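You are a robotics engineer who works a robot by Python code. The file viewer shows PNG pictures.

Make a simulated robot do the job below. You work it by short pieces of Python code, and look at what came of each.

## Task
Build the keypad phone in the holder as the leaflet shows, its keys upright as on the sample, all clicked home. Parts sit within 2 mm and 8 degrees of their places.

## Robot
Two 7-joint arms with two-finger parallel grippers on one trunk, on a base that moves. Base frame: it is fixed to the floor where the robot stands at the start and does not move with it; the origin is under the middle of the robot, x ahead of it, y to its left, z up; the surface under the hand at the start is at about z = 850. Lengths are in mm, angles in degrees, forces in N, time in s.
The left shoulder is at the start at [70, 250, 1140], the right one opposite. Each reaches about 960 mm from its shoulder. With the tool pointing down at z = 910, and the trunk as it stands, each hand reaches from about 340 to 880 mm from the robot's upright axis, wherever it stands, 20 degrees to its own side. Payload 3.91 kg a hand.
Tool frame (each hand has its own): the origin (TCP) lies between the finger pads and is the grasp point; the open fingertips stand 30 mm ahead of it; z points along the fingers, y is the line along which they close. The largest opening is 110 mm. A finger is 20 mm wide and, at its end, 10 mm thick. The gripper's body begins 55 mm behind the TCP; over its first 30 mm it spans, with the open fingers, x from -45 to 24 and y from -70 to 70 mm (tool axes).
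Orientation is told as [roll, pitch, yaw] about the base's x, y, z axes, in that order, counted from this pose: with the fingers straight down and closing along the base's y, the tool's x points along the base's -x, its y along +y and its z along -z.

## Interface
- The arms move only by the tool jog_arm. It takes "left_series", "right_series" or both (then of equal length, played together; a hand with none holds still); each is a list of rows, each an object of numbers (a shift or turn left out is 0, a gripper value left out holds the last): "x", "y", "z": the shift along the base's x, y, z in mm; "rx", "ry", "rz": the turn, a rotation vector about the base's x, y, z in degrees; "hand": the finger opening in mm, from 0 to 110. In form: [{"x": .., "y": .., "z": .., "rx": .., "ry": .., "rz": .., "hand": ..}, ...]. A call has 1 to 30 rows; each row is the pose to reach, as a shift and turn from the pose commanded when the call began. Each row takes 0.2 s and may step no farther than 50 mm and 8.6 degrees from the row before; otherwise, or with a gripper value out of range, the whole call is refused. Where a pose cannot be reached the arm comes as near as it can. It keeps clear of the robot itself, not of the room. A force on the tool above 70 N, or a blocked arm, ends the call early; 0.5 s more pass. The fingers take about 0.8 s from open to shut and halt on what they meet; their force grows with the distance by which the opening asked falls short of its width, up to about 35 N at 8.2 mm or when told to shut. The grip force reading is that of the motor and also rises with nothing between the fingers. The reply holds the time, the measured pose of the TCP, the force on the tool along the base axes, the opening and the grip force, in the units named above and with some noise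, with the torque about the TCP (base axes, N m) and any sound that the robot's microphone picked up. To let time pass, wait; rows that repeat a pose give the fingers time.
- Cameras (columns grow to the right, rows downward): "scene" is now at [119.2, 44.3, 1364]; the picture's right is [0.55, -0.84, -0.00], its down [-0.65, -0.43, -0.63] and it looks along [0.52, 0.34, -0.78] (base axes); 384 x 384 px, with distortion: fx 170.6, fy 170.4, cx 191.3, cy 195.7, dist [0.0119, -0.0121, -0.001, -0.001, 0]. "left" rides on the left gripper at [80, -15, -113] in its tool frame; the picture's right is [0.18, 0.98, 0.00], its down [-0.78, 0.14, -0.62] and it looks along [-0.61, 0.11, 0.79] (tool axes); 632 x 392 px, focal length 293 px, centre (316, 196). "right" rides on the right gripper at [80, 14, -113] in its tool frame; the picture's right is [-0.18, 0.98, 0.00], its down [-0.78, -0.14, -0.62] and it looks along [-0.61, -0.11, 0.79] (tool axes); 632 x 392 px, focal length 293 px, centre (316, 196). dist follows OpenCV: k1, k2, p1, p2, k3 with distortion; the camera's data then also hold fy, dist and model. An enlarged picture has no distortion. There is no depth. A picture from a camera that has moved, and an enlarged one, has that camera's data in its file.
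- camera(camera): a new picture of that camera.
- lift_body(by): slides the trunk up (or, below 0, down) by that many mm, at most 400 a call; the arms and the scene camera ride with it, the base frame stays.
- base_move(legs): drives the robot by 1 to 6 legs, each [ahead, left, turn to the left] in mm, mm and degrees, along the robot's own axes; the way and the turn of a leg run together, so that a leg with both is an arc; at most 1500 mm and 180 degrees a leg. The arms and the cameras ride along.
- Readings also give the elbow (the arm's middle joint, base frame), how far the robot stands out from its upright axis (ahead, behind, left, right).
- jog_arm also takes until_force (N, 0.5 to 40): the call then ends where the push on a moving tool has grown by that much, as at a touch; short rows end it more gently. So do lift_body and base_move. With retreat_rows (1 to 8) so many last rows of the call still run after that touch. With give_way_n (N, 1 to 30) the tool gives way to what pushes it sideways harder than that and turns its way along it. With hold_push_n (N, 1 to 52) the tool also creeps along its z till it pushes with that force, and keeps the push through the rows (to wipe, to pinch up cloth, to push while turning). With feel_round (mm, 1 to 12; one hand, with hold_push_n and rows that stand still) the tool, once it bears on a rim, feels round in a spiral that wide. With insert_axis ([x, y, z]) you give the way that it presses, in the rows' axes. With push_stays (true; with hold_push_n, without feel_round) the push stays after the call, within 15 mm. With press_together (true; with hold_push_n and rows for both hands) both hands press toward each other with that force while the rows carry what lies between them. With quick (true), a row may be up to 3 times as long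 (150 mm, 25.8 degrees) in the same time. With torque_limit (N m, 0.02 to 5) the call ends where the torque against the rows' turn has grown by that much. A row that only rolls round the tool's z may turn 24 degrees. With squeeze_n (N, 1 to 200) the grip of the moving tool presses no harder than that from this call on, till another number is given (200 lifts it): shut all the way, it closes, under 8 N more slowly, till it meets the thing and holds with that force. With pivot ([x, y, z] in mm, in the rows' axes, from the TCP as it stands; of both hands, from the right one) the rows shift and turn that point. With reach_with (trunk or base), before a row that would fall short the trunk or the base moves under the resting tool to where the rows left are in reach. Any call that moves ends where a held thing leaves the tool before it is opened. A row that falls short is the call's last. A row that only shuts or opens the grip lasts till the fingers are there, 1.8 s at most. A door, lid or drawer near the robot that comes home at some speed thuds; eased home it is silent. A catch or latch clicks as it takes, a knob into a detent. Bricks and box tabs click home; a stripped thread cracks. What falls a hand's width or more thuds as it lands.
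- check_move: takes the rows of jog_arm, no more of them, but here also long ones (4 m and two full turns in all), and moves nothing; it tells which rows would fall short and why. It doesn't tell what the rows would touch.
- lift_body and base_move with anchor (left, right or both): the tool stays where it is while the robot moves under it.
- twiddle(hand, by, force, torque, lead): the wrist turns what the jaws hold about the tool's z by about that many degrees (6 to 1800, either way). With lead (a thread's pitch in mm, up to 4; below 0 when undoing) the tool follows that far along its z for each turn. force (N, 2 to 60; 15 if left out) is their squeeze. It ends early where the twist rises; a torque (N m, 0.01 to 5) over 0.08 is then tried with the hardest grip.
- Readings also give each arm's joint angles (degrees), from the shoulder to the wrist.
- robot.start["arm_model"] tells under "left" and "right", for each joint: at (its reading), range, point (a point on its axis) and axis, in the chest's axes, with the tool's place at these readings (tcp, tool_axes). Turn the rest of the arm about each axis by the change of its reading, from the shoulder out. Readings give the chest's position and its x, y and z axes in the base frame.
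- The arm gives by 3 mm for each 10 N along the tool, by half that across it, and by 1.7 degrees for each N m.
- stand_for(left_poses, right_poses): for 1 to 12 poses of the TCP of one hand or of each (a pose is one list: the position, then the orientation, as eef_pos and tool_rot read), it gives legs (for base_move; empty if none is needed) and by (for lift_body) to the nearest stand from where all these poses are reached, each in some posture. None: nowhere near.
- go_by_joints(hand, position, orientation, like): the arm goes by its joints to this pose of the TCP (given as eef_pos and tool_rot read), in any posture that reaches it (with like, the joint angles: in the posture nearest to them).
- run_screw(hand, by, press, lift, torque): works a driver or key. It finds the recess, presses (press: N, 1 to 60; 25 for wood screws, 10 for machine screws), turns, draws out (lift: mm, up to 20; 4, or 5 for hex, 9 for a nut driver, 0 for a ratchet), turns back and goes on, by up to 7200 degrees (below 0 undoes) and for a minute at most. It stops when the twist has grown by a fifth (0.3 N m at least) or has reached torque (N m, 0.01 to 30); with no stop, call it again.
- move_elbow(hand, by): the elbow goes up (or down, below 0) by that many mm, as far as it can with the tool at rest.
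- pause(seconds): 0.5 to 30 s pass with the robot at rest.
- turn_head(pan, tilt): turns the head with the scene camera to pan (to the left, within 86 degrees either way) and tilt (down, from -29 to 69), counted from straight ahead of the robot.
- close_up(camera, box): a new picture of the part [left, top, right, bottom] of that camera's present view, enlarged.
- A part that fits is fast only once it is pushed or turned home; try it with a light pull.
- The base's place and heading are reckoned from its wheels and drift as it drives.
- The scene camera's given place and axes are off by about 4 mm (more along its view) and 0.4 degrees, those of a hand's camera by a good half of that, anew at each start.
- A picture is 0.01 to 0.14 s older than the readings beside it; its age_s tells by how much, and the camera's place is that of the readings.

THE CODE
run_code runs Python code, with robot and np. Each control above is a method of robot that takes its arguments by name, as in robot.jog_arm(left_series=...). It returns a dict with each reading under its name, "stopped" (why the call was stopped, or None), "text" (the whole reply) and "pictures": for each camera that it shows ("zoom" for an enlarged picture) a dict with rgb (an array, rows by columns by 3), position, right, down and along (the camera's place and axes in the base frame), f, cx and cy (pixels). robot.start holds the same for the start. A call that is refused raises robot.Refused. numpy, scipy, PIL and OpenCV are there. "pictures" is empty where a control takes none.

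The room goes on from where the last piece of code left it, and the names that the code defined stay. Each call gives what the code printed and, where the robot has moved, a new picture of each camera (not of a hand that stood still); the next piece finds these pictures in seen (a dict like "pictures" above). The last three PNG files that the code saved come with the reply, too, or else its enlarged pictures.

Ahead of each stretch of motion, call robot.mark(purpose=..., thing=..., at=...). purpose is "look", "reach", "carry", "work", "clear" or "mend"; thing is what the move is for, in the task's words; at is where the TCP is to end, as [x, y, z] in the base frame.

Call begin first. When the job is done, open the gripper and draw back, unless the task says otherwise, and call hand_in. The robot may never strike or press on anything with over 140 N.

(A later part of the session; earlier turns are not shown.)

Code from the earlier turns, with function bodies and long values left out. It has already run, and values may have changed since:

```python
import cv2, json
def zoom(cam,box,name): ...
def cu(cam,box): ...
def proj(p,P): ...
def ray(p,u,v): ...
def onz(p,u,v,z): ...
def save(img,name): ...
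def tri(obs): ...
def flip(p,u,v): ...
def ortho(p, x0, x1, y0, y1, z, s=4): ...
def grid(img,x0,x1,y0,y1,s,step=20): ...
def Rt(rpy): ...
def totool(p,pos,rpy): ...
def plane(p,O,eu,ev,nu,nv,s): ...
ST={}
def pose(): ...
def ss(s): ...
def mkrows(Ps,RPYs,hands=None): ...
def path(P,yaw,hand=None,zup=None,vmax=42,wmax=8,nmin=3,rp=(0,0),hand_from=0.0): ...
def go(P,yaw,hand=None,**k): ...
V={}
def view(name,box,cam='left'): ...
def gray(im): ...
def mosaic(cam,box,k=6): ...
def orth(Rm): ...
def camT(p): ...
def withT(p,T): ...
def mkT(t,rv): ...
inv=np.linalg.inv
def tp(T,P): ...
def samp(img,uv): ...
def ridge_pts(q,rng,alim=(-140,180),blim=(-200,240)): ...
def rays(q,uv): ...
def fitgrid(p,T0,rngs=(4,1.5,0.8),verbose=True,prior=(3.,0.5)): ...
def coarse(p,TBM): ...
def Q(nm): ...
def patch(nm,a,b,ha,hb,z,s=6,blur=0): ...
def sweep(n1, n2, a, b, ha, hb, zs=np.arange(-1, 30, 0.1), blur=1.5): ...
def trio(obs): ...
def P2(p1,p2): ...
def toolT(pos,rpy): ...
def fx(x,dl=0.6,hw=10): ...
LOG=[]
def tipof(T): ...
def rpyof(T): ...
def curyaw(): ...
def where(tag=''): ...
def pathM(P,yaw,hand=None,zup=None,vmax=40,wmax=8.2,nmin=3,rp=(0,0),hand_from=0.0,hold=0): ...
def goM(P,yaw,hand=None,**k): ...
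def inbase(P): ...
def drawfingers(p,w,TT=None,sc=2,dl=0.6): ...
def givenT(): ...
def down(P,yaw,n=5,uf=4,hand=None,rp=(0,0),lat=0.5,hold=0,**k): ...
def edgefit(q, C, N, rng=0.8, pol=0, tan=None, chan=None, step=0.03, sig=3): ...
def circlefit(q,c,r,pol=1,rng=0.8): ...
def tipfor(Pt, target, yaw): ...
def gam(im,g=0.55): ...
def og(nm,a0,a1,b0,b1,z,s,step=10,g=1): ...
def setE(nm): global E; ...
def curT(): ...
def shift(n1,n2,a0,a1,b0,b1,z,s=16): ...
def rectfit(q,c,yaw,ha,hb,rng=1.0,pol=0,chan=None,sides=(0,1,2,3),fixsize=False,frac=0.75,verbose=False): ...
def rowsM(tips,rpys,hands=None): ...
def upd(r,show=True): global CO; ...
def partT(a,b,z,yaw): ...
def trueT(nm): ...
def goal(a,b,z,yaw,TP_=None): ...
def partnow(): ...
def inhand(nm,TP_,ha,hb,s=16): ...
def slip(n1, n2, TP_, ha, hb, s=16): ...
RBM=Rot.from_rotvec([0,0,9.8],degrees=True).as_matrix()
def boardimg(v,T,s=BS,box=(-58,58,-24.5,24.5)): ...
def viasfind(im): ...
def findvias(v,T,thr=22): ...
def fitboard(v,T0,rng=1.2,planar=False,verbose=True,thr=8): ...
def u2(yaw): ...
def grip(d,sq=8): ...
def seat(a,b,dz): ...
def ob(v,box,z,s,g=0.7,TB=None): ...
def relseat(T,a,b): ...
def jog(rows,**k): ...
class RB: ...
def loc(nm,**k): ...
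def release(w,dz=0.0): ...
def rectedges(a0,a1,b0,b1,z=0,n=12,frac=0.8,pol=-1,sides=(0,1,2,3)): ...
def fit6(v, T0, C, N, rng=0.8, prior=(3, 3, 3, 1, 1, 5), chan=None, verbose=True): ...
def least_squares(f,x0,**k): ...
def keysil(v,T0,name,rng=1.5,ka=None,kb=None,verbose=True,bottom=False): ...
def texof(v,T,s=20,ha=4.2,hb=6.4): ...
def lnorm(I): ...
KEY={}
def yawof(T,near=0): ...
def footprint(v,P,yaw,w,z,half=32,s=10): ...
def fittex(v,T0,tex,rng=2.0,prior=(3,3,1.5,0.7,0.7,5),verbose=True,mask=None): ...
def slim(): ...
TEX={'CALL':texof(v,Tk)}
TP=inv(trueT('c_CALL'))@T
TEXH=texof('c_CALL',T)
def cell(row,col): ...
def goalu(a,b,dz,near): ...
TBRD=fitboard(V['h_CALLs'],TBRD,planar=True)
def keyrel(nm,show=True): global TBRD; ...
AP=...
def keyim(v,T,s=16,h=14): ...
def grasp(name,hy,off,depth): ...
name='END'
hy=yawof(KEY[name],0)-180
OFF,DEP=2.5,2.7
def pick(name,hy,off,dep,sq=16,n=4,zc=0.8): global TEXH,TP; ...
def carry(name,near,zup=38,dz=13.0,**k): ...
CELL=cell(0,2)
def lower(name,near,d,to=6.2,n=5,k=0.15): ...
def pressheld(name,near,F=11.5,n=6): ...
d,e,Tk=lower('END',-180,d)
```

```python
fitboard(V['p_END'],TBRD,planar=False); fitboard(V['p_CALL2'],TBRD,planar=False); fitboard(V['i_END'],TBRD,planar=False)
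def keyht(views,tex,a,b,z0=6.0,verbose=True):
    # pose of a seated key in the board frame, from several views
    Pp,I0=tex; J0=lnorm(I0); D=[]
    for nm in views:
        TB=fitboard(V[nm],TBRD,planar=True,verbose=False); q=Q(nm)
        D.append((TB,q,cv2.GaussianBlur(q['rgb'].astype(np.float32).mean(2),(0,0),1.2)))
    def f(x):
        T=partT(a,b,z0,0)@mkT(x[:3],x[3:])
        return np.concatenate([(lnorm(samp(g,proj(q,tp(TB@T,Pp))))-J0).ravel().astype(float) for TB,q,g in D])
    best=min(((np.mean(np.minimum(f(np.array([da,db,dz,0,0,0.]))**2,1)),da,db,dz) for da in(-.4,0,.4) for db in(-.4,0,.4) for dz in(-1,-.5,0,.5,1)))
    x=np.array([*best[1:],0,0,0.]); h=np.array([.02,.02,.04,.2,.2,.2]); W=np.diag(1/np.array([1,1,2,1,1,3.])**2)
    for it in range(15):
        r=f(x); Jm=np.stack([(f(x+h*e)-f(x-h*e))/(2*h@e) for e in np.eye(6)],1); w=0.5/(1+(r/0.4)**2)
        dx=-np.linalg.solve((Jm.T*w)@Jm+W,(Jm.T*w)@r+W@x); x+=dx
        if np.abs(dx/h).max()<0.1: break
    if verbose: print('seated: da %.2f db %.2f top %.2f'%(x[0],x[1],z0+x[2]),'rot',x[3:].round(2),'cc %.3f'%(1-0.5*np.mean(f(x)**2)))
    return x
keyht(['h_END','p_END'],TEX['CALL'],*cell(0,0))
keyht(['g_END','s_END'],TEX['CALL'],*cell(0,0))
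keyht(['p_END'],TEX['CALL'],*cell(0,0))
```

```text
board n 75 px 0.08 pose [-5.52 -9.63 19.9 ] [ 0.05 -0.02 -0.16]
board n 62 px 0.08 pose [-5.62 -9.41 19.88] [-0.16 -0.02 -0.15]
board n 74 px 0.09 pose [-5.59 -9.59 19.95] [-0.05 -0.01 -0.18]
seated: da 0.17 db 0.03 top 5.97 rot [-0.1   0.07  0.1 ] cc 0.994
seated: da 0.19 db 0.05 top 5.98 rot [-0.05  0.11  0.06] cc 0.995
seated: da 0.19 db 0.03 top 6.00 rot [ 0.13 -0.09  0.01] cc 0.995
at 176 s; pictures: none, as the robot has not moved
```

```python
keyht(['p_END'],TEX['END'],*cell(0,2))
keyht(['i_END'],TEX['END'],*cell(0,2),z0=7)
T,cc=fittex('c_END',KEY['END'],TEX['END'],prior=(3,3,2,.5,.5,5)); print((inv(trueT('c_END'))@T)[:3,3])
T,cc=fittex('s_END',trueT('s_END')@TP,TEX['END'],prior=(3,3,2,.5,.5,5)); print((inv(trueT('s_END'))@T)[:3,3])
save(np.hstack([ob('p_END',(-16,8,-28,28),6,16),ob('i_END',(-16,8,-28,28),6,16)]),'a')
```

```text
seated: da 0.10 db -0.09 top 5.78 rot [ 0.09  0.11 -0.03] cc 0.936
seated: da 0.17 db -0.15 top 7.22 rot [ 0.02 -0.15  0.01] cc 0.934
tex cc 0.954 pose [-38.37  96.19  13.68] [-0.05 -0.36 -0.72]
[2.20786801e+00 5.73713668e-03 2.69155803e+01]
tex cc 0.937 pose [-10.52 -25.35  32.07] [-0.4  -0.39 -0.19]
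[2.21036370e+00 4.51094296e-03 2.69166261e+01]
at 176 s; pictures: a.png
```

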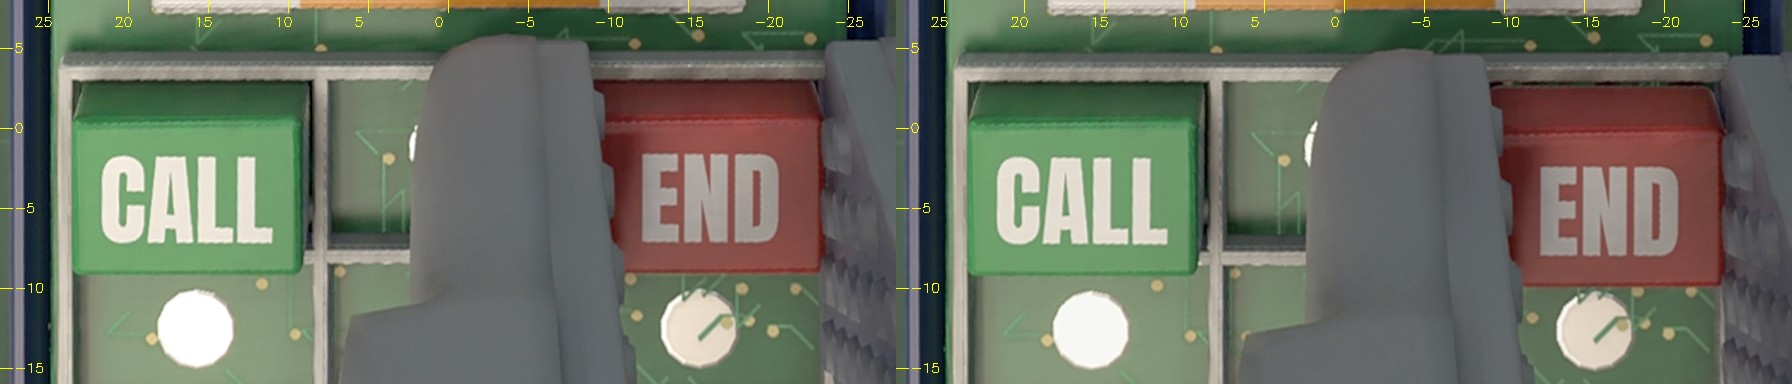

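```python
def cell(row,col): return (-4.45-11.78*row, 16.36*(1-col))
def visible(P):
    out=[]
    for nm in LOG+['v0','v1']:
        if nm in V and 'rgb' in V[nm] and 'T' in V[nm]:
            q=Q(nm); uv=proj(q,np.array([P],float))[0]; H,W=q['rgb'].shape[:2]
            if 100<uv[0]<W-100 and 100<uv[1]<H-100: out.append((nm,uv.round().tolist()))
    return out
print(visible(AP['MENU'][:3]))
```

```text
[('h_earseat', [2306.0, 1033.0]), ('p_ear', [2081.0, 1043.0]), ('i_ear', [2085.0, 1060.0]), ('i_ear2', [2086.0, 1061.0]), ('h_CALL2', [3328.0, 954.0]), ('v0', [783.0, 585.0]), ('v1', [1019.0, 1287.0])]
at 176 s; pictures: none, as the robot has not moved
```

```python
for nm in ['v1','i_ear2']:
    try: T=keysil(nm,partT(*AP['MENU']),'MENU',rng=2.0)
    except Exception as ex: print(ex)
KEY['MENU']=keysil('v1',partT(*AP['MENU']),'MENU',rng=2.0)
hy=yawof(KEY['MENU'],125)-180
save(np.hstack([footprint('v1',grasp('MENU',hy,2.5,0),hy,22,6,half=40),footprint('i_ear2',grasp('MENU',hy,2.5,0),hy,22,6,half=40)]),'a')
save(keyim('v1',KEY['MENU'],20),'b')
```

```text
key MENU [138.   -20.68   6.  ] yaw 124.24 res 0.138 [(2, 0, 0.01), (3, 2, -0.02)]
key MENU [138.89 -18.72   6.  ] yaw 123.20 res 0.011 [(2, 59, 0.01), (3, 70, -0.01)]
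key MENU [138.   -20.68   6.  ] yaw 124.24 res 0.138 [(2, 0, 0.01), (3, 2, -0.02)]
at 176 s; pictures: a.png, b.png
```

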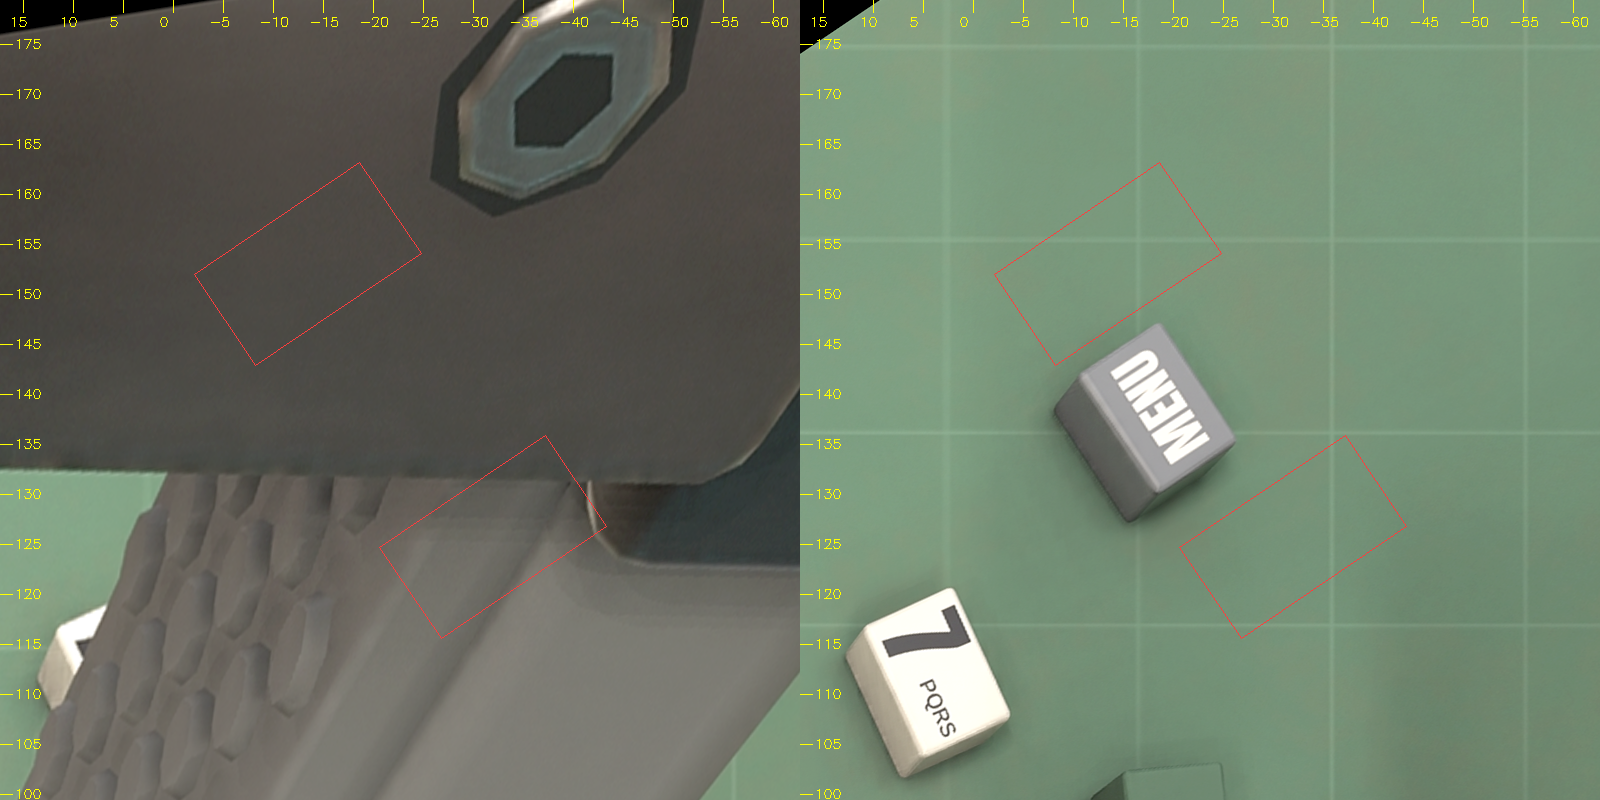

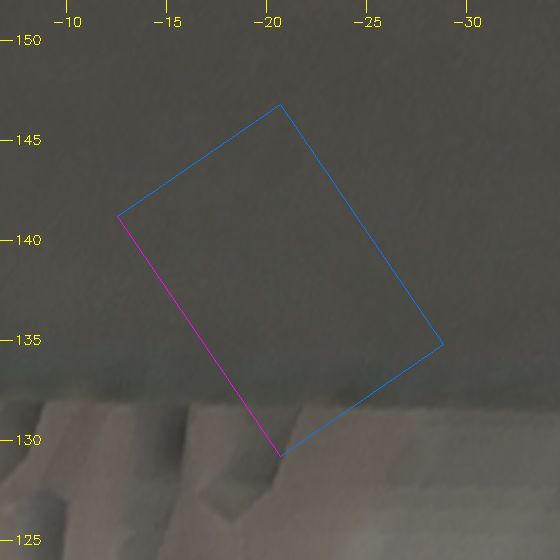

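```python
KEY['MENU']=keysil('i_ear2',partT(*AP['MENU']),'MENU',rng=2.0)
def letgo(name):
    robot.mark(purpose='clear',thing=name+' key',at=inbase(tipof(curT())+[0,0,10]))
    return release(round(ST['left_grip_width']+8.6,1),0.1)
def hover(name,hy,off,dep,up=9,zup=34,rng=1.5,**k):
    G=grasp(name,hy,off,dep)
    robot.mark(purpose='reach',thing=name+' key',at=inbase(G))
    goM(G+[0,0,up],hy,zup=zup,nmin=8,hold=1,wmax=8.5,**k)
    nm='h_'+name; loc(nm); K0=KEY[name]
    KEY[name]=keysil(nm,K0,name,rng=rng); print('moved',(KEY[name][:3,3]-K0[:3,3]).round(2))
    save(np.hstack([keyim(nm,KEY[name],20),cv2.resize(gam(V[nm]['rgb'],0.7),(1191,560),interpolation=cv2.INTER_AREA)]),'a')
    slim()
letgo('END')
name='MENU'; hy=yawof(KEY[name],125)-180; OFF,DEP=2.5,1.3
hover(name,hy,OFF,DEP)
```

```text
key MENU [138.89 -18.72   6.  ] yaw 123.20 res 0.011 [(2, 59, 0.01), (3, 70, -0.01)]
t 176.8 pos [440.7, 263.4, 912.2] rot [-0.2, -0.1, -170.7] F [0.1, 0.0, -1.0] M [-0.03, -0.01, -0.03] w 21.8 gf 0.1 stop None ["left joints allow a turn about the tool's z of: [60.0, -270.0]"]
t 180.9 pos [589.1, 294.9, 904.0] rot [0.0, 0.3, -46.7] F [0.9, -0.2, 0.3] M [0.01, 0.04, -0.01] w 21.8 gf 0.1 stop None ["left joints allow a turn about the tool's z of: [170.0, -170.0]"]
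  est tip(mat) [139.54 -20.22  13.72] rpy [ -0.2    0.51 -56.57]
grid n 375 inl 374 sd 0.038 shift [-0.06  1.3  -0.88 -0.33 -0.26  0.02] sig [0.026 0.016 0.014 0.005 0.008 0.003]
h_MENU tip(mat) [140.18 -19.75  13.45] rpy [ -0.16   0.08 -56.55]
   cam-in-read-tool [  80.4   -13.83 -111.98] given-vs-true cam [ 2.81 -2.86  0.67]
key MENU [138.92 -18.75   6.  ] yaw 123.37 res 0.010 [(2, 30, 0.01), (3, 20, 0.01)]
moved [ 0.02 -0.03  0.  ]
at 181 s; pictures: scene, left, a.png
```

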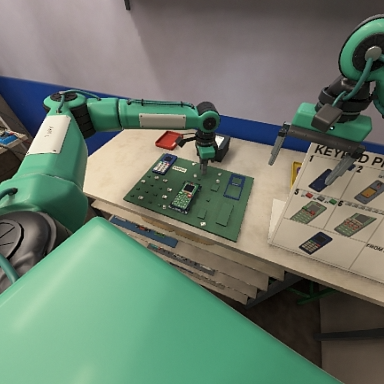

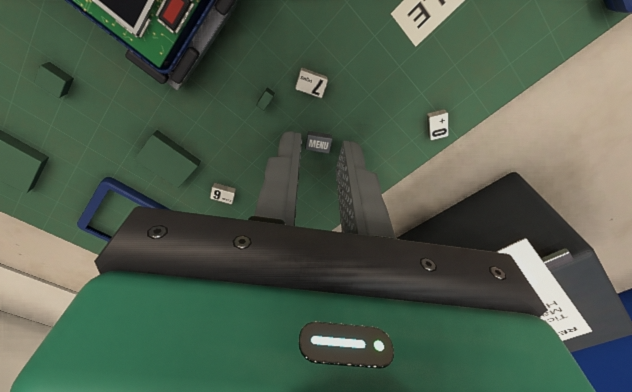

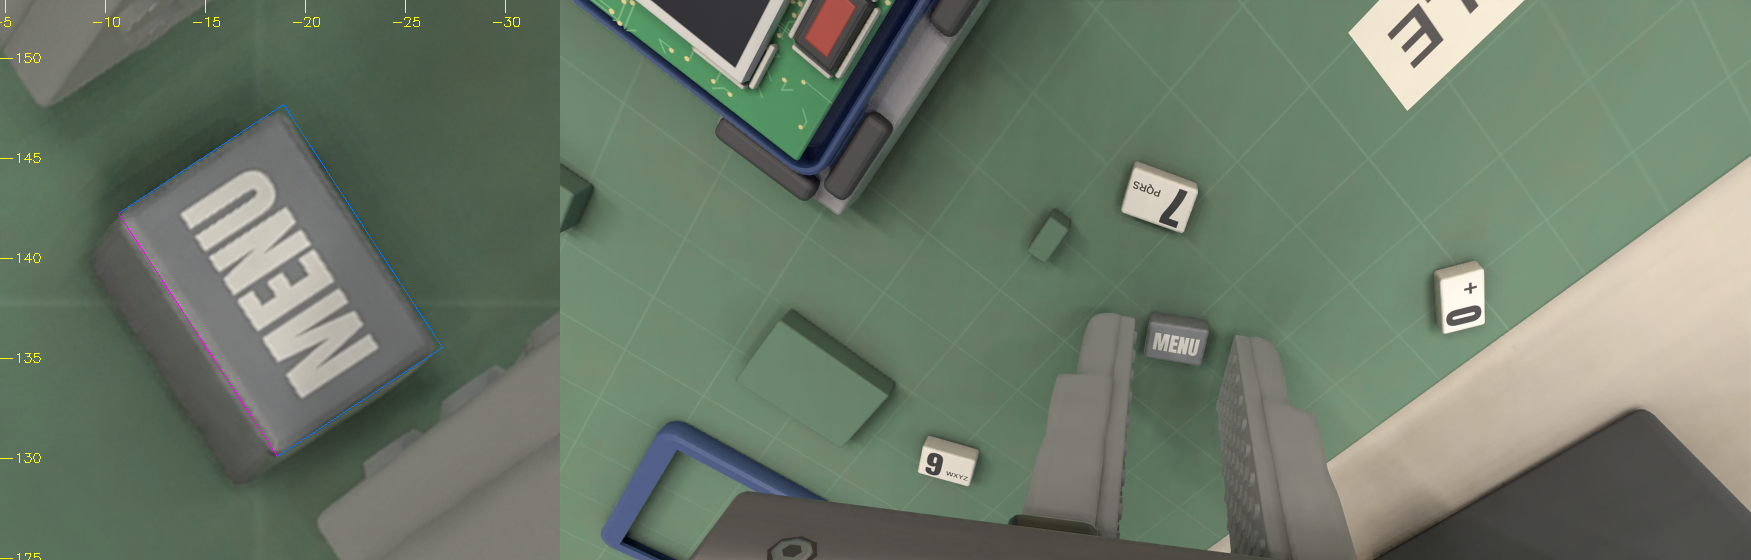

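```python
def inhand(nm,name,T0):
    global TP,TEXH
    T,cc=fittex(nm,T0,TEX[name],prior=(3,3,0.8,.5,.5,5))
    TP=inv(trueT(nm))@T; TEXH=texof(nm,T)
    print('in hand x %.2f y %.2f depth %.2f'%(TP[0,3],TP[1,3],30-TP[2,3])); return T
def pick(name,hy,off,dep,sq=16,n=4,zc=0.8):
    global TP,TEXH
    G=grasp(name,hy,off,dep)
    down(G,hy,n=n,uf=3.5,lat=.3,hold=1)
    assert ST['stopped'] is None,'touched'
    loc('g_'+name); K0=KEY[name]; K=keysil('g_'+name,K0,name)
    assert np.linalg.norm(K[:3,3]-K0[:3,3])<0.5,'key moved'
    KEY[name]=K; TEX[name]=texof('g_'+name,K)
    G=grasp(name,hy,off,dep); e=G-tipof(curT()); print('err',e.round(2))
    assert np.abs(e).max()<2.5
    el=e@u2(hy+90); ea=e@u2(hy)
    d=0.8*el*u2(hy+90)*(abs(el)>0.3)+0.7*ea*u2(hy)*(abs(ea)>0.7)+np.array([0,0,zc*e[2]*(abs(e[2])>0.25)])
    grip(d,sq)
    loc('c_'+name)
    T=inhand('c_'+name,name,K)
    if T[2,3]<K[2,3]-0.05:
        T,cc=fittex('c_'+name,K,TEX[name],prior=(3,3,0.04,.5,.5,5)); TP=inv(trueT('c_'+name))@T; TEXH=texof('c_'+name,T)
        print('on the support: in hand x %.2f y %.2f depth %.2f'%(TP[0,3],TP[1,3],30-TP[2,3]))
    save(gam(V['c_'+name]['rgb'][600:1300,1100:2100],0.7),'a')
hy=yawof(KEY[name],125)-180; DEP=1.5
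pick(name,hy,OFF,DEP,sq=8)
```

```text
t 182.1 pos [587.3, 293.0, 894.8] rot [0.0, 0.3, -46.8] F [-0.5, 0.4, 0.2] M [0.02, 0.01, -0.02] w 21.8 gf 0.1 stop None ["left joints allow a turn about the tool's z of: [170.0, -170.0]"]
  est tip(mat) [138.08 -21.36   4.26] rpy [ -0.16   0.08 -56.65]
grid n 343 inl 343 sd 0.039 shift [ 2.01 -0.18  0.24 -0.04  0.   -0.03] sig [0.027 0.019 0.015 0.007 0.009 0.003]
g_MENU tip(mat) [140.05 -21.67   4.54] rpy [-1.800e-01  5.000e-02 -5.668e+01]
   cam-in-read-tool [  79.35  -12.87 -111.99] given-vs-true cam [ 2.2  -2.99  0.42]
key MENU [138.83 -18.79   6.  ] yaw 123.23 res 0.024 [(2, 25, 0.01), (3, 16, 0.01)]
err [ 0.15  0.79 -0.04]
t 183.2 pos [589.0, 294.0, 894.7] rot [0.0, 0.2, -47.1] F [0.0, 0.1, 0.7] M [0.0, 0.0, 0.01] w 14.0 gf 5.5 stop None ["left joints allow a turn about the tool's z of: [170.0, -170.0]"]
grid n 335 inl 335 sd 0.040 shift [-0.88 -0.51 -0.52  0.05  0.    0.06] sig [0.028 0.02  0.016 0.007 0.01  0.003]
c_MENU tip(mat) [141.09 -21.34   3.86] rpy [-1.600e-01 -1.000e-02 -5.692e+01]
   cam-in-read-tool [  80.17  -12.69 -112.22] given-vs-true cam [ 2.8  -1.72  1.2 ]
tex cc 0.983 pose [139.14 -18.56   5.8 ] [ 1.3000e-01 -8.0000e-02  1.2308e+02]
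in hand x 3.39 y -0.12 depth 1.95
tex cc 0.982 pose [139.07 -18.49   5.98] [  0.29  -0.14 123.04]
on the support: in hand x 3.49 y -0.14 depth 2.13
at 183 s; pictures: scene, left, a.png
```

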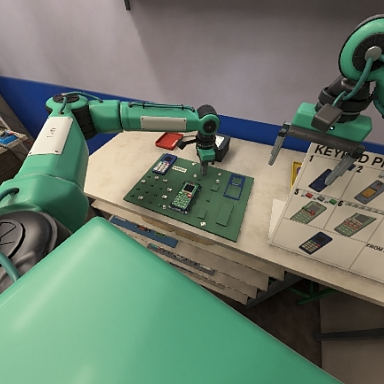

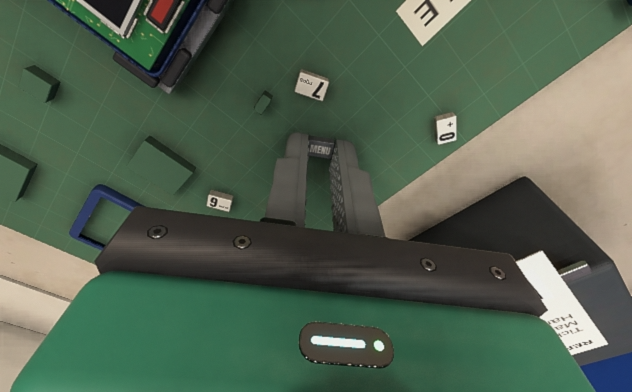

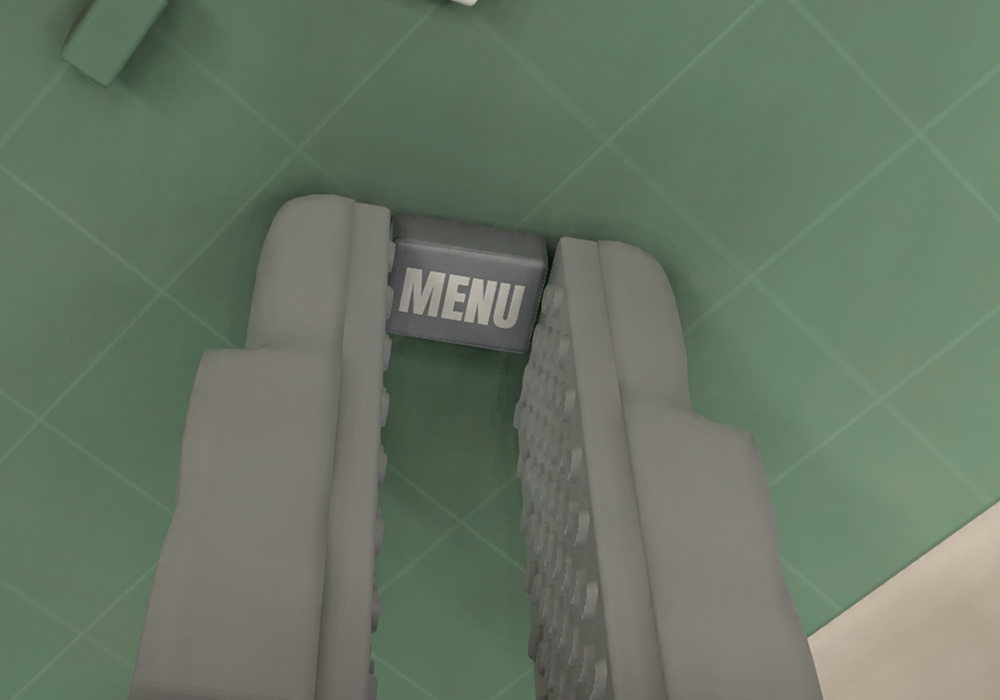

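```python
CELL=cell(0,1)
d,e,Tk=carry('MENU',-180,dz=12.5)
T=inhand('s_MENU','MENU',trueT('s_MENU')@TP); relseat(T,*CELL)
keyht(['s_MENU'],TEX['CALL'],*cell(0,0)); 
```

```text
t 187.5 pos [436.8, 279.0, 922.0] rot [0.3, 0.3, -170.2] F [0.2, 0.4, -0.5] M [0.0, 0.02, 0.02] w 14.0 gf 5.1 stop None ['left_mean force: [0.46, -0.34, 0.08]', 'right_mean force: [0.18, -0.03, -0.02]', "left joints allow a turn about the tool's z of: [60.0, -270.0]"]
  est tip(mat) [-11.22 -10.28  31.16] rpy [  0.56   0.28 179.98]
grid n 535 inl 534 sd 0.043 shift [-1.86 -0.63  0.4   0.34  0.22 -0.17] sig [0.019 0.016 0.014 0.003 0.006 0.002]
s_MENU tip(mat) [-13.69  -9.81  31.76] rpy [2.2000e-01 6.0000e-02 1.7981e+02]
   cam-in-read-tool [  79.75  -14.77 -110.36] given-vs-true cam [-1.3  -4.85 -1.27]
board n 53 px 0.12 pose [-5.42 -9.54 19.96] [-0.03  0.01 -0.17]
tex cc 0.975 pose [-10.23  -9.7   33.8 ] [ 0.06 -0.38 -0.3 ]
   part vs seat: d [-0.36 -0.18 13.84] rot [ 0.09 -0.39 -0.12]
   part vs seat: d [-0.33 -0.15 13.93] rot [-0.06 -0.22 -0.05]
tex cc 0.961 pose [-10.3   -9.71  33.66] [ 0.03 -0.27 -0.31]
in hand x 3.39 y -0.10 depth 1.89
   part vs seat: d [-0.43 -0.19 13.7 ] rot [ 0.06 -0.27 -0.14]
seated: da -0.76 db 0.10 top 4.58 rot [-1.56  0.88 -0.64] cc 0.555
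at 188 s; pictures: scene, left, a.png
```

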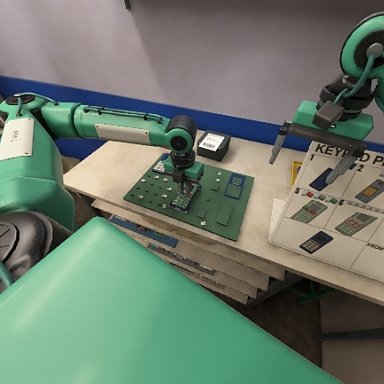

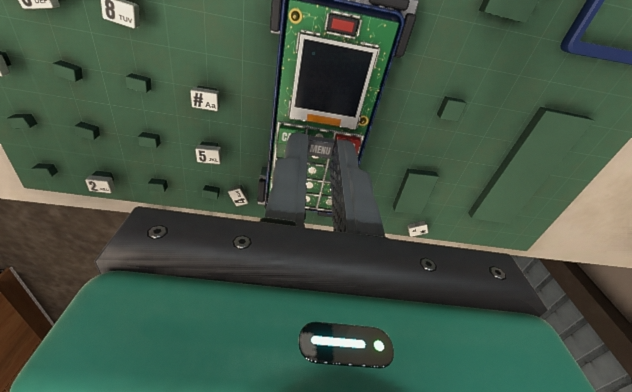

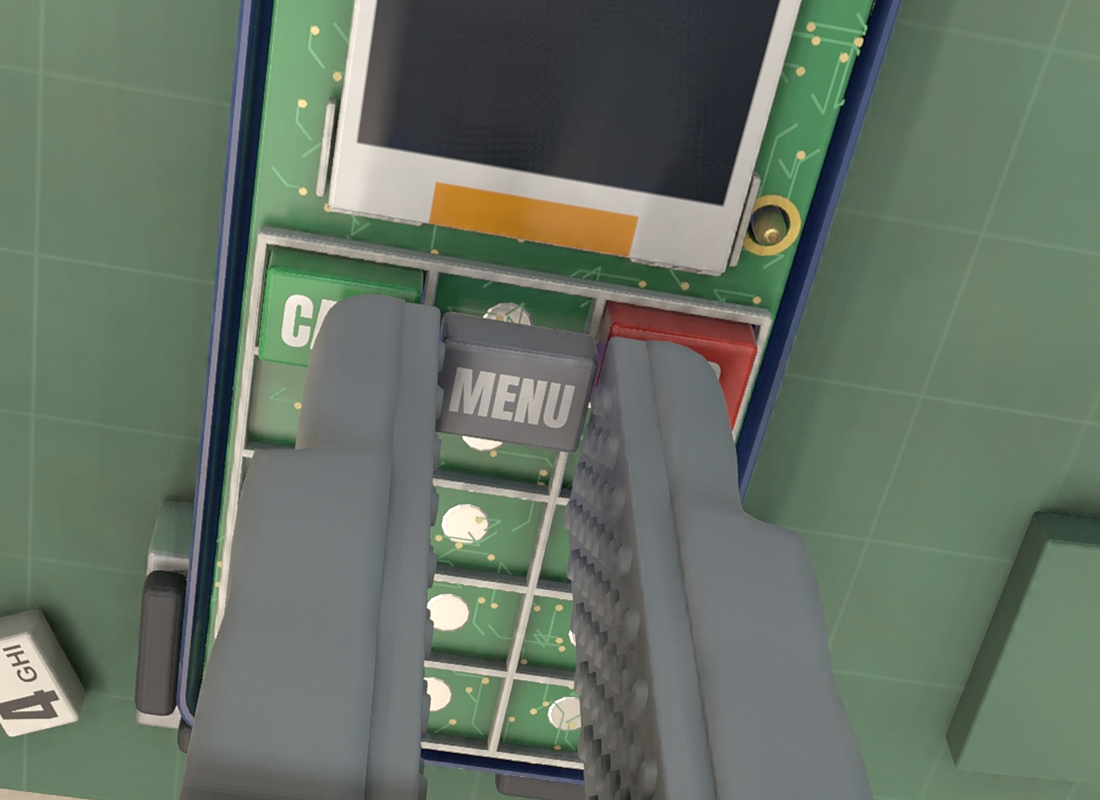

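```python
d,e,Tk=lower('MENU',-180,np.array([-0.4,-0.18,0]),to=7.2)
```

```text
t 189.0 pos [435.6, 279.6, 916.8] rot [0.3, 0.3, -170.2] F [1.1, -0.3, 1.6] M [-0.01, -0.03, 0.03] w 14.0 gf 4.8 stop stopped in row 5 (left hand): the force on the tool changed by as much as was asked; the commanded pose now lies on the row's line, as far along as the tool got ["left joints allow a turn about the tool's z of: [60.0, -270.0]", "stopped in row 5 (left hand): the force on the tool changed by as much as was asked; the commanded pose now lies on the row's line, as far along as the tool got"]
  est tip(mat) [-14.79  -9.    26.57] rpy [2.2000e-01 6.0000e-02 1.7981e+02]
grid n 504 inl 504 sd 0.044 shift [ 0.69 -0.45 -0.62 -0.01  0.01  0.05] sig [0.02  0.017 0.014 0.003 0.007 0.002]
i_MENU tip(mat) [-14.1   -9.54  25.96] rpy [2.3000e-01 5.0000e-02 1.7986e+02]
   cam-in-read-tool [  81.49  -15.38 -112.06] given-vs-true cam [-0.23 -3.79  1.04]
board n 54 px 0.13 pose [-5.62 -9.53 19.96] [-0.03  0.01 -0.16]
tex cc 1.000 pose [-10.74  -9.45  27.82] [ 0.03 -0.22 -0.27]
   part vs seat: d [-0.67  0.06  7.86] rot [ 0.06 -0.22 -0.11]
   part vs seat: d [-0.65  0.07  7.9 ] rot [ 0.05 -0.27 -0.1 ]
at 189 s; pictures: scene, left, a.png
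```

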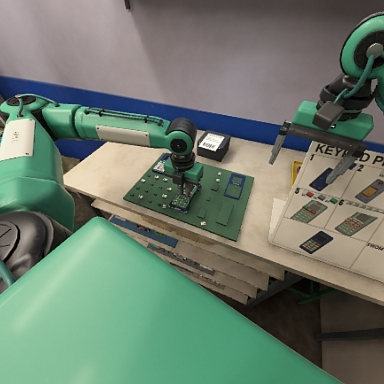

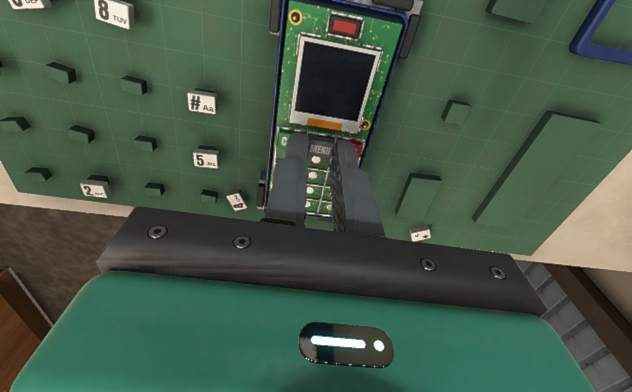

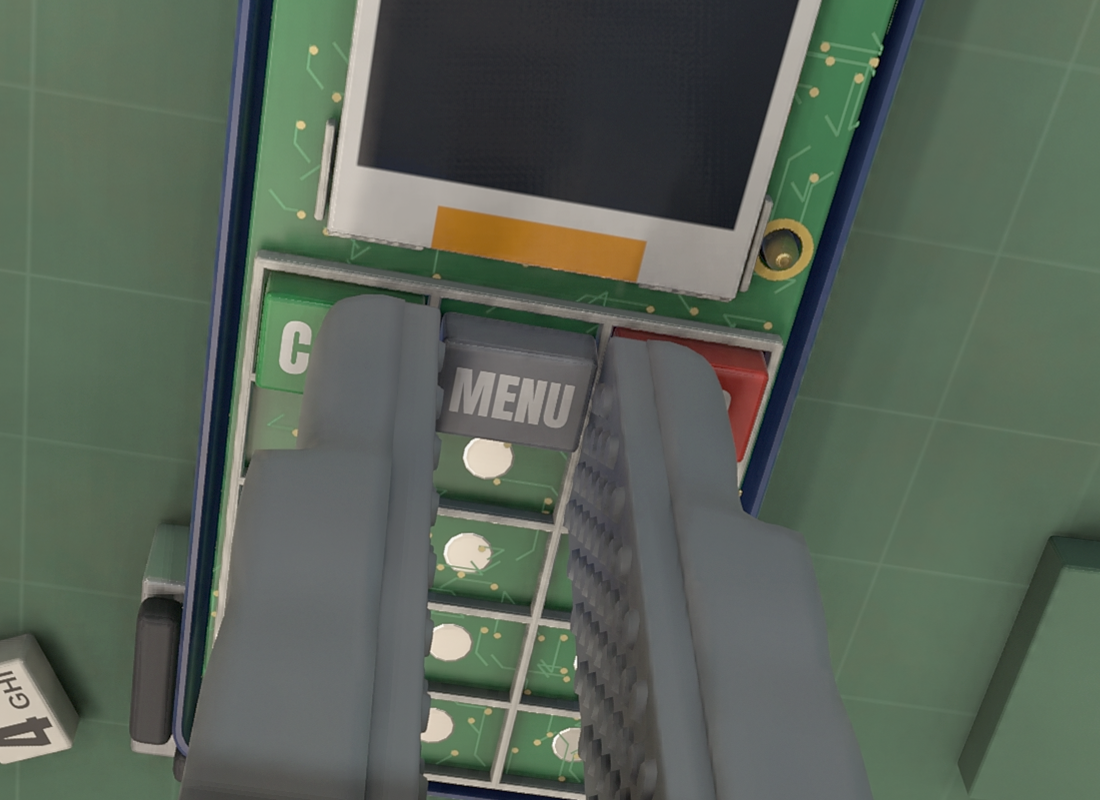

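```python
def nudge(d,n=2):
    d=RBM@np.array(d,float); row={'x':float(d[0]),'y':float(d[1]),'z':float(d[2])}
    return upd(robot.jog_arm(left_series=[row]*n))
nudge([0.75,-0.05,0.35])
loc('i_MENU2'); d,e,Tk=keyrel('i_MENU2')
```

```text
t 189.4 pos [436.1, 279.3, 916.9] rot [0.3, 0.2, -170.3] F [-0.5, -0.1, 0.0] M [-0.02, 0.0, -0.03] w 14.0 gf 5.3 stop None ["left joints allow a turn about the tool's z of: [60.0, -270.0]"]
grid n 500 inl 500 sd 0.044 shift [-0.22  0.12  0.08  0.02 -0.08  0.1 ] sig [0.02  0.017 0.014 0.003 0.007 0.002]
i_MENU2 tip(mat) [-13.7   -9.89  26.02] rpy [2.1000e-01 3.0000e-02 1.7986e+02]
   cam-in-read-tool [  80.86  -13.76 -111.49] given-vs-true cam [-0.65 -5.52  0.41]
board n 55 px 0.12 pose [-5.44 -9.77 19.96] [-0.03  0.01 -0.25]
tex cc 1.000 pose [-10.33  -9.8   27.88] [ 0.06 -0.22 -0.27]
   part vs seat: d [-0.43 -0.06  7.93] rot [ 0.09 -0.23 -0.02]
   part vs seat: d [-0.42 -0.06  7.96] rot [ 0.07 -0.25 -0.01]
at 189 s; pictures: scene, a.png
```

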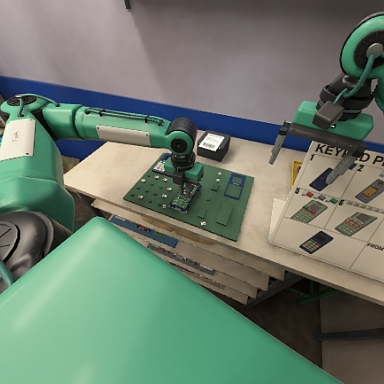

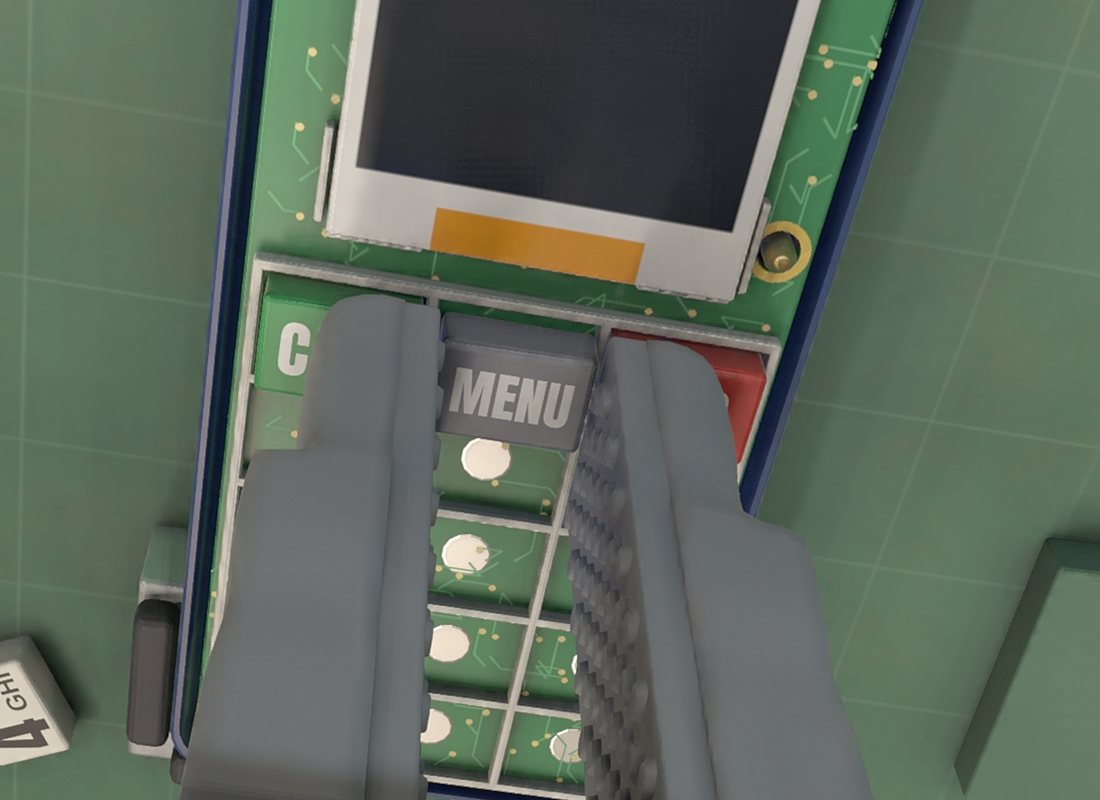

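```python
r=upd(robot.jog_arm(left_series=[{'hand':22.6}]))
loc('r_MENU'); TBRD=fitboard(V['r_MENU'],TBRD,planar=True)
x=keyht(['r_MENU'],TEX['MENU'],*CELL,z0=7)
save(gam(V['r_MENU']['rgb'][500:1300,1050:2150],0.7),'a')
```

```text
t 190.0 pos [436.2, 278.4, 916.1] rot [0.4, 0.2, -170.4] F [-0.5, -0.5, -1.0] M [0.03, -0.01, -0.01] w 22.3 gf 0.2 stop None ['left_mean force: [-0.32, -0.2, 0.53]', 'right_mean force: [0.21, -0.07, -0.28]', "left joints allow a turn about the tool's z of: [60.0, -270.0]"]
grid n 493 inl 492 sd 0.042 shift [0.49 1.16 0.69 0.07 0.09 0.11] sig [0.019 0.016 0.014 0.003 0.006 0.002]
r_MENU tip(mat) [-13.48  -9.67  26.02] rpy [ 2.4000e-01 -6.0000e-02  1.7987e+02]
   cam-in-read-tool [  81.25  -14.95 -112.22] given-vs-true cam [-0.75 -5.5   0.45]
board n 69 px 0.12 pose [-5.24 -9.43 19.96] [-0.03  0.01 -0.13]
seated: da -0.08 db 0.05 top 7.20 rot [ 0.01 -0.21  0.39] cc 0.996
at 190 s; pictures: scene, left, a.png
```

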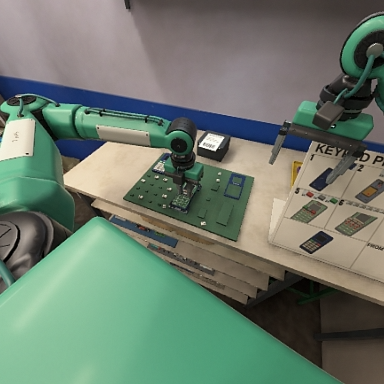

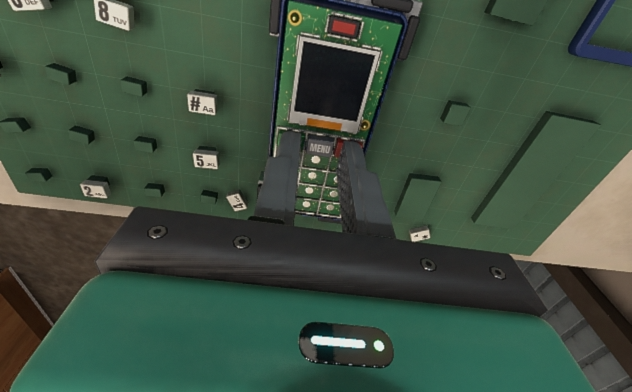

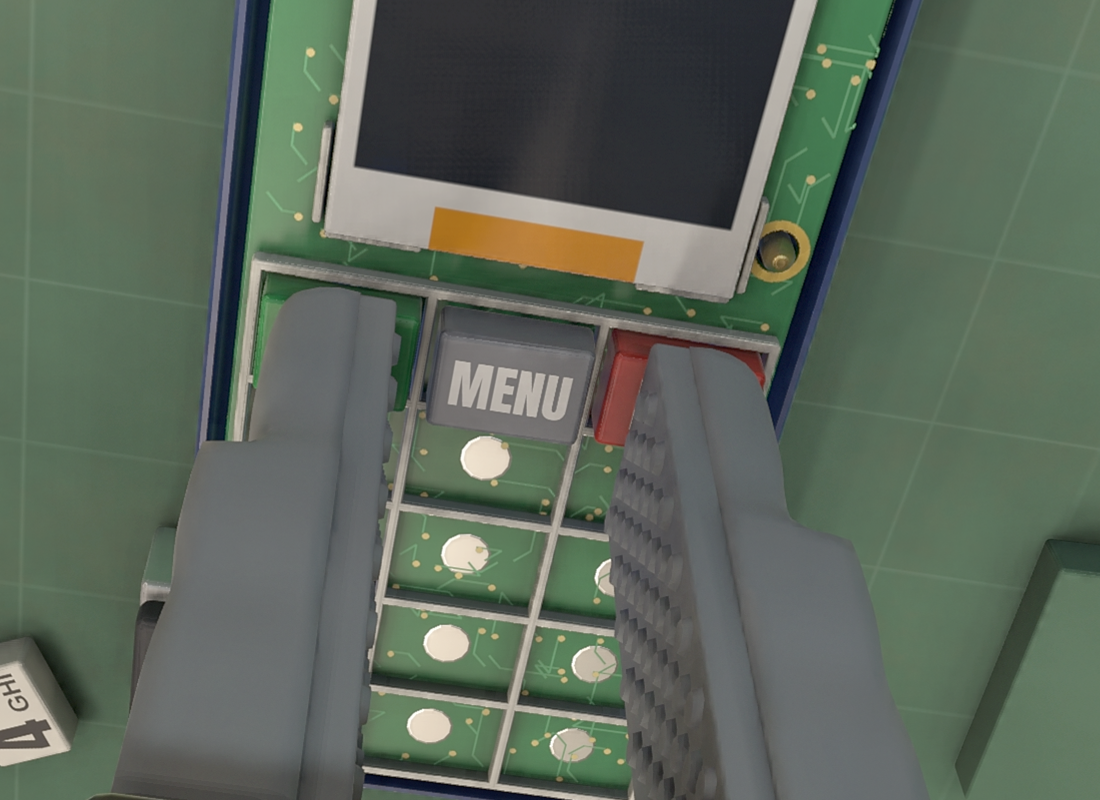

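```python
def tippress(name,F=12,n=7,shift=(0,0)):
    robot.mark(purpose='work',thing=name+' key',at=inbase(np.r_[tipof(curT())[:2]+shift,TBRD[2,3]+6]))
    z0=tipof(curT())[2]-TBRD[2,3]; up=10.0-z0
    s=RBM@np.array([shift[0],shift[1],0.]); b={'x':float(s[0]),'y':float(s[1])}
    rows=[{'z':float(0.75*up)},dict(b,z=float(up)),dict(b,z=float(up),hand=2),dict(b,z=float(up-1.7))]
    upd(robot.jog_arm(left_series=rows,squeeze_n=16))
    r=upd(robot.jog_arm(left_series=[{}]*n,hold_push_n=F))
    loc('p_'+name); print('tip above board',(tipof(curT())[2]-TBRD[2,3]).round(2))
    save(gam(V['p_'+name]['rgb'][500:1300,1050:2150],0.7),'a')
    return 'snap' in r['text']
print(tippress('MENU'))
```

```text
t 192.0 pos [436.7, 278.1, 917.8] rot [0.5, 0.0, -170.4] F [0.1, 0.6, 1.1] M [0.01, -0.01, -0.03] w 0.0 gf 19.9 stop None ["left joints allow a turn about the tool's z of: [60.0, -270.0]"]
t 193.8 pos [436.6, 279.1, 916.2] rot [0.5, 0.1, -170.4] F [-0.5, 0.4, 9.8] M [-0.01, -0.01, 0.0] w 0.0 gf 19.5 stop None ['left_mean force: [-1.47, 0.85, 10.45]', 'right_mean force: [0.15, -0.2, 0.16]', "left joints allow a turn about the tool's z of: [60.0, -270.0]", 'heard: snap']
grid n 516 inl 515 sd 0.043 shift [-0.88 -0.48 -0.35 -0.06 -0.12  0.01] sig [0.019 0.016 0.013 0.003 0.006 0.002]
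p_MENU tip(mat) [-13.59  -9.75  25.62] rpy [ 4.0000e-01 -4.0000e-02  1.7988e+02]
   cam-in-read-tool [  78.95  -15.52 -112.6 ] given-vs-true cam [-2.17 -4.45  1.17]
tip above board 5.66
True
at 194 s; pictures: scene, left, a.png
```

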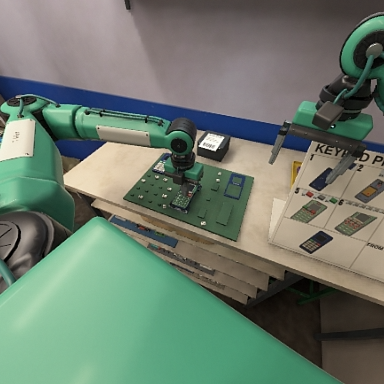

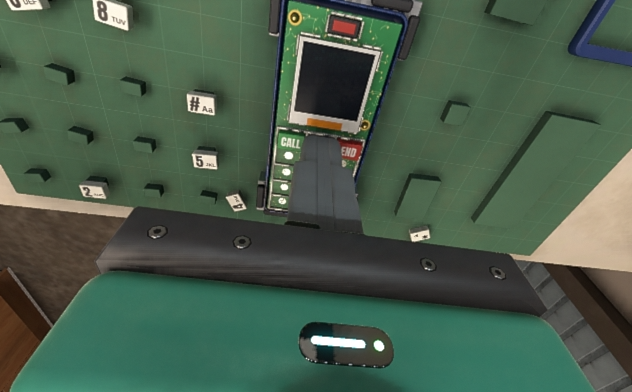

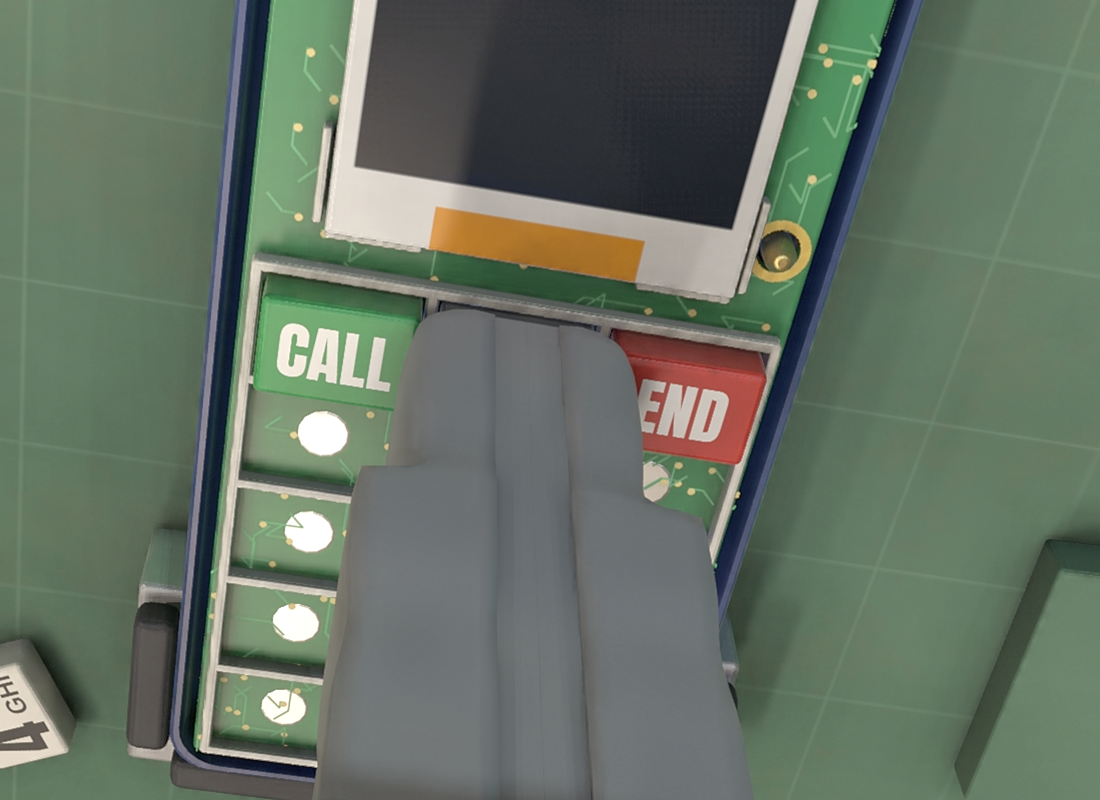

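```python
KEY['1']=keysil('h_END',partT(*AP['1']),'1',rng=2.0)
name='1'; hy=yawof(KEY[name],0)-180; OFF,DEP=5.2,2.8
hover(name,hy,OFF,DEP,hand=22,hand_from=0.25)
TBRD=fitboard(V['h_1'],TBRD,planar=True,verbose=True) if False else TBRD
```

```text
key 1 [ -2.55 172.42  13.  ] yaw 0.31 res 0.006 [(1, 648, 0.0), (2, 628, 0.0)]
t 196.5 pos [410.4, 459.0, 908.1] rot [0.1, 0.1, -169.7] F [0.4, -0.5, -0.2] M [0.03, 0.0, 0.0] w 21.8 gf 0.1 stop None ["left joints allow a turn about the tool's z of: [30.0, -300.0]", 'heard: pop']
  est tip(mat) [ -9.06 172.21  17.82] rpy [ 0.0000e+00 -4.0000e-02 -1.7942e+02]
grid n 307 inl 307 sd 0.045 shift [ 0.06 -0.04  0.28  0.08  0.07 -0.18] sig [0.031 0.032 0.033 0.009 0.01  0.005]
h_1 tip(mat) [ -9.23 172.62  18.17] rpy [-7.000e-02 -1.100e-01 -1.796e+02]
   cam-in-read-tool [  79.76  -14.82 -111.99] given-vs-true cam [-1.05 -5.11  0.23]
key 1 [ -2.59 172.39  13.  ] yaw 0.23 res 0.014 [(2, 392, -0.01), (3, 293, -0.0)]
moved [-0.04 -0.02  0.  ]
at 197 s; pictures: scene, left, a.png
```

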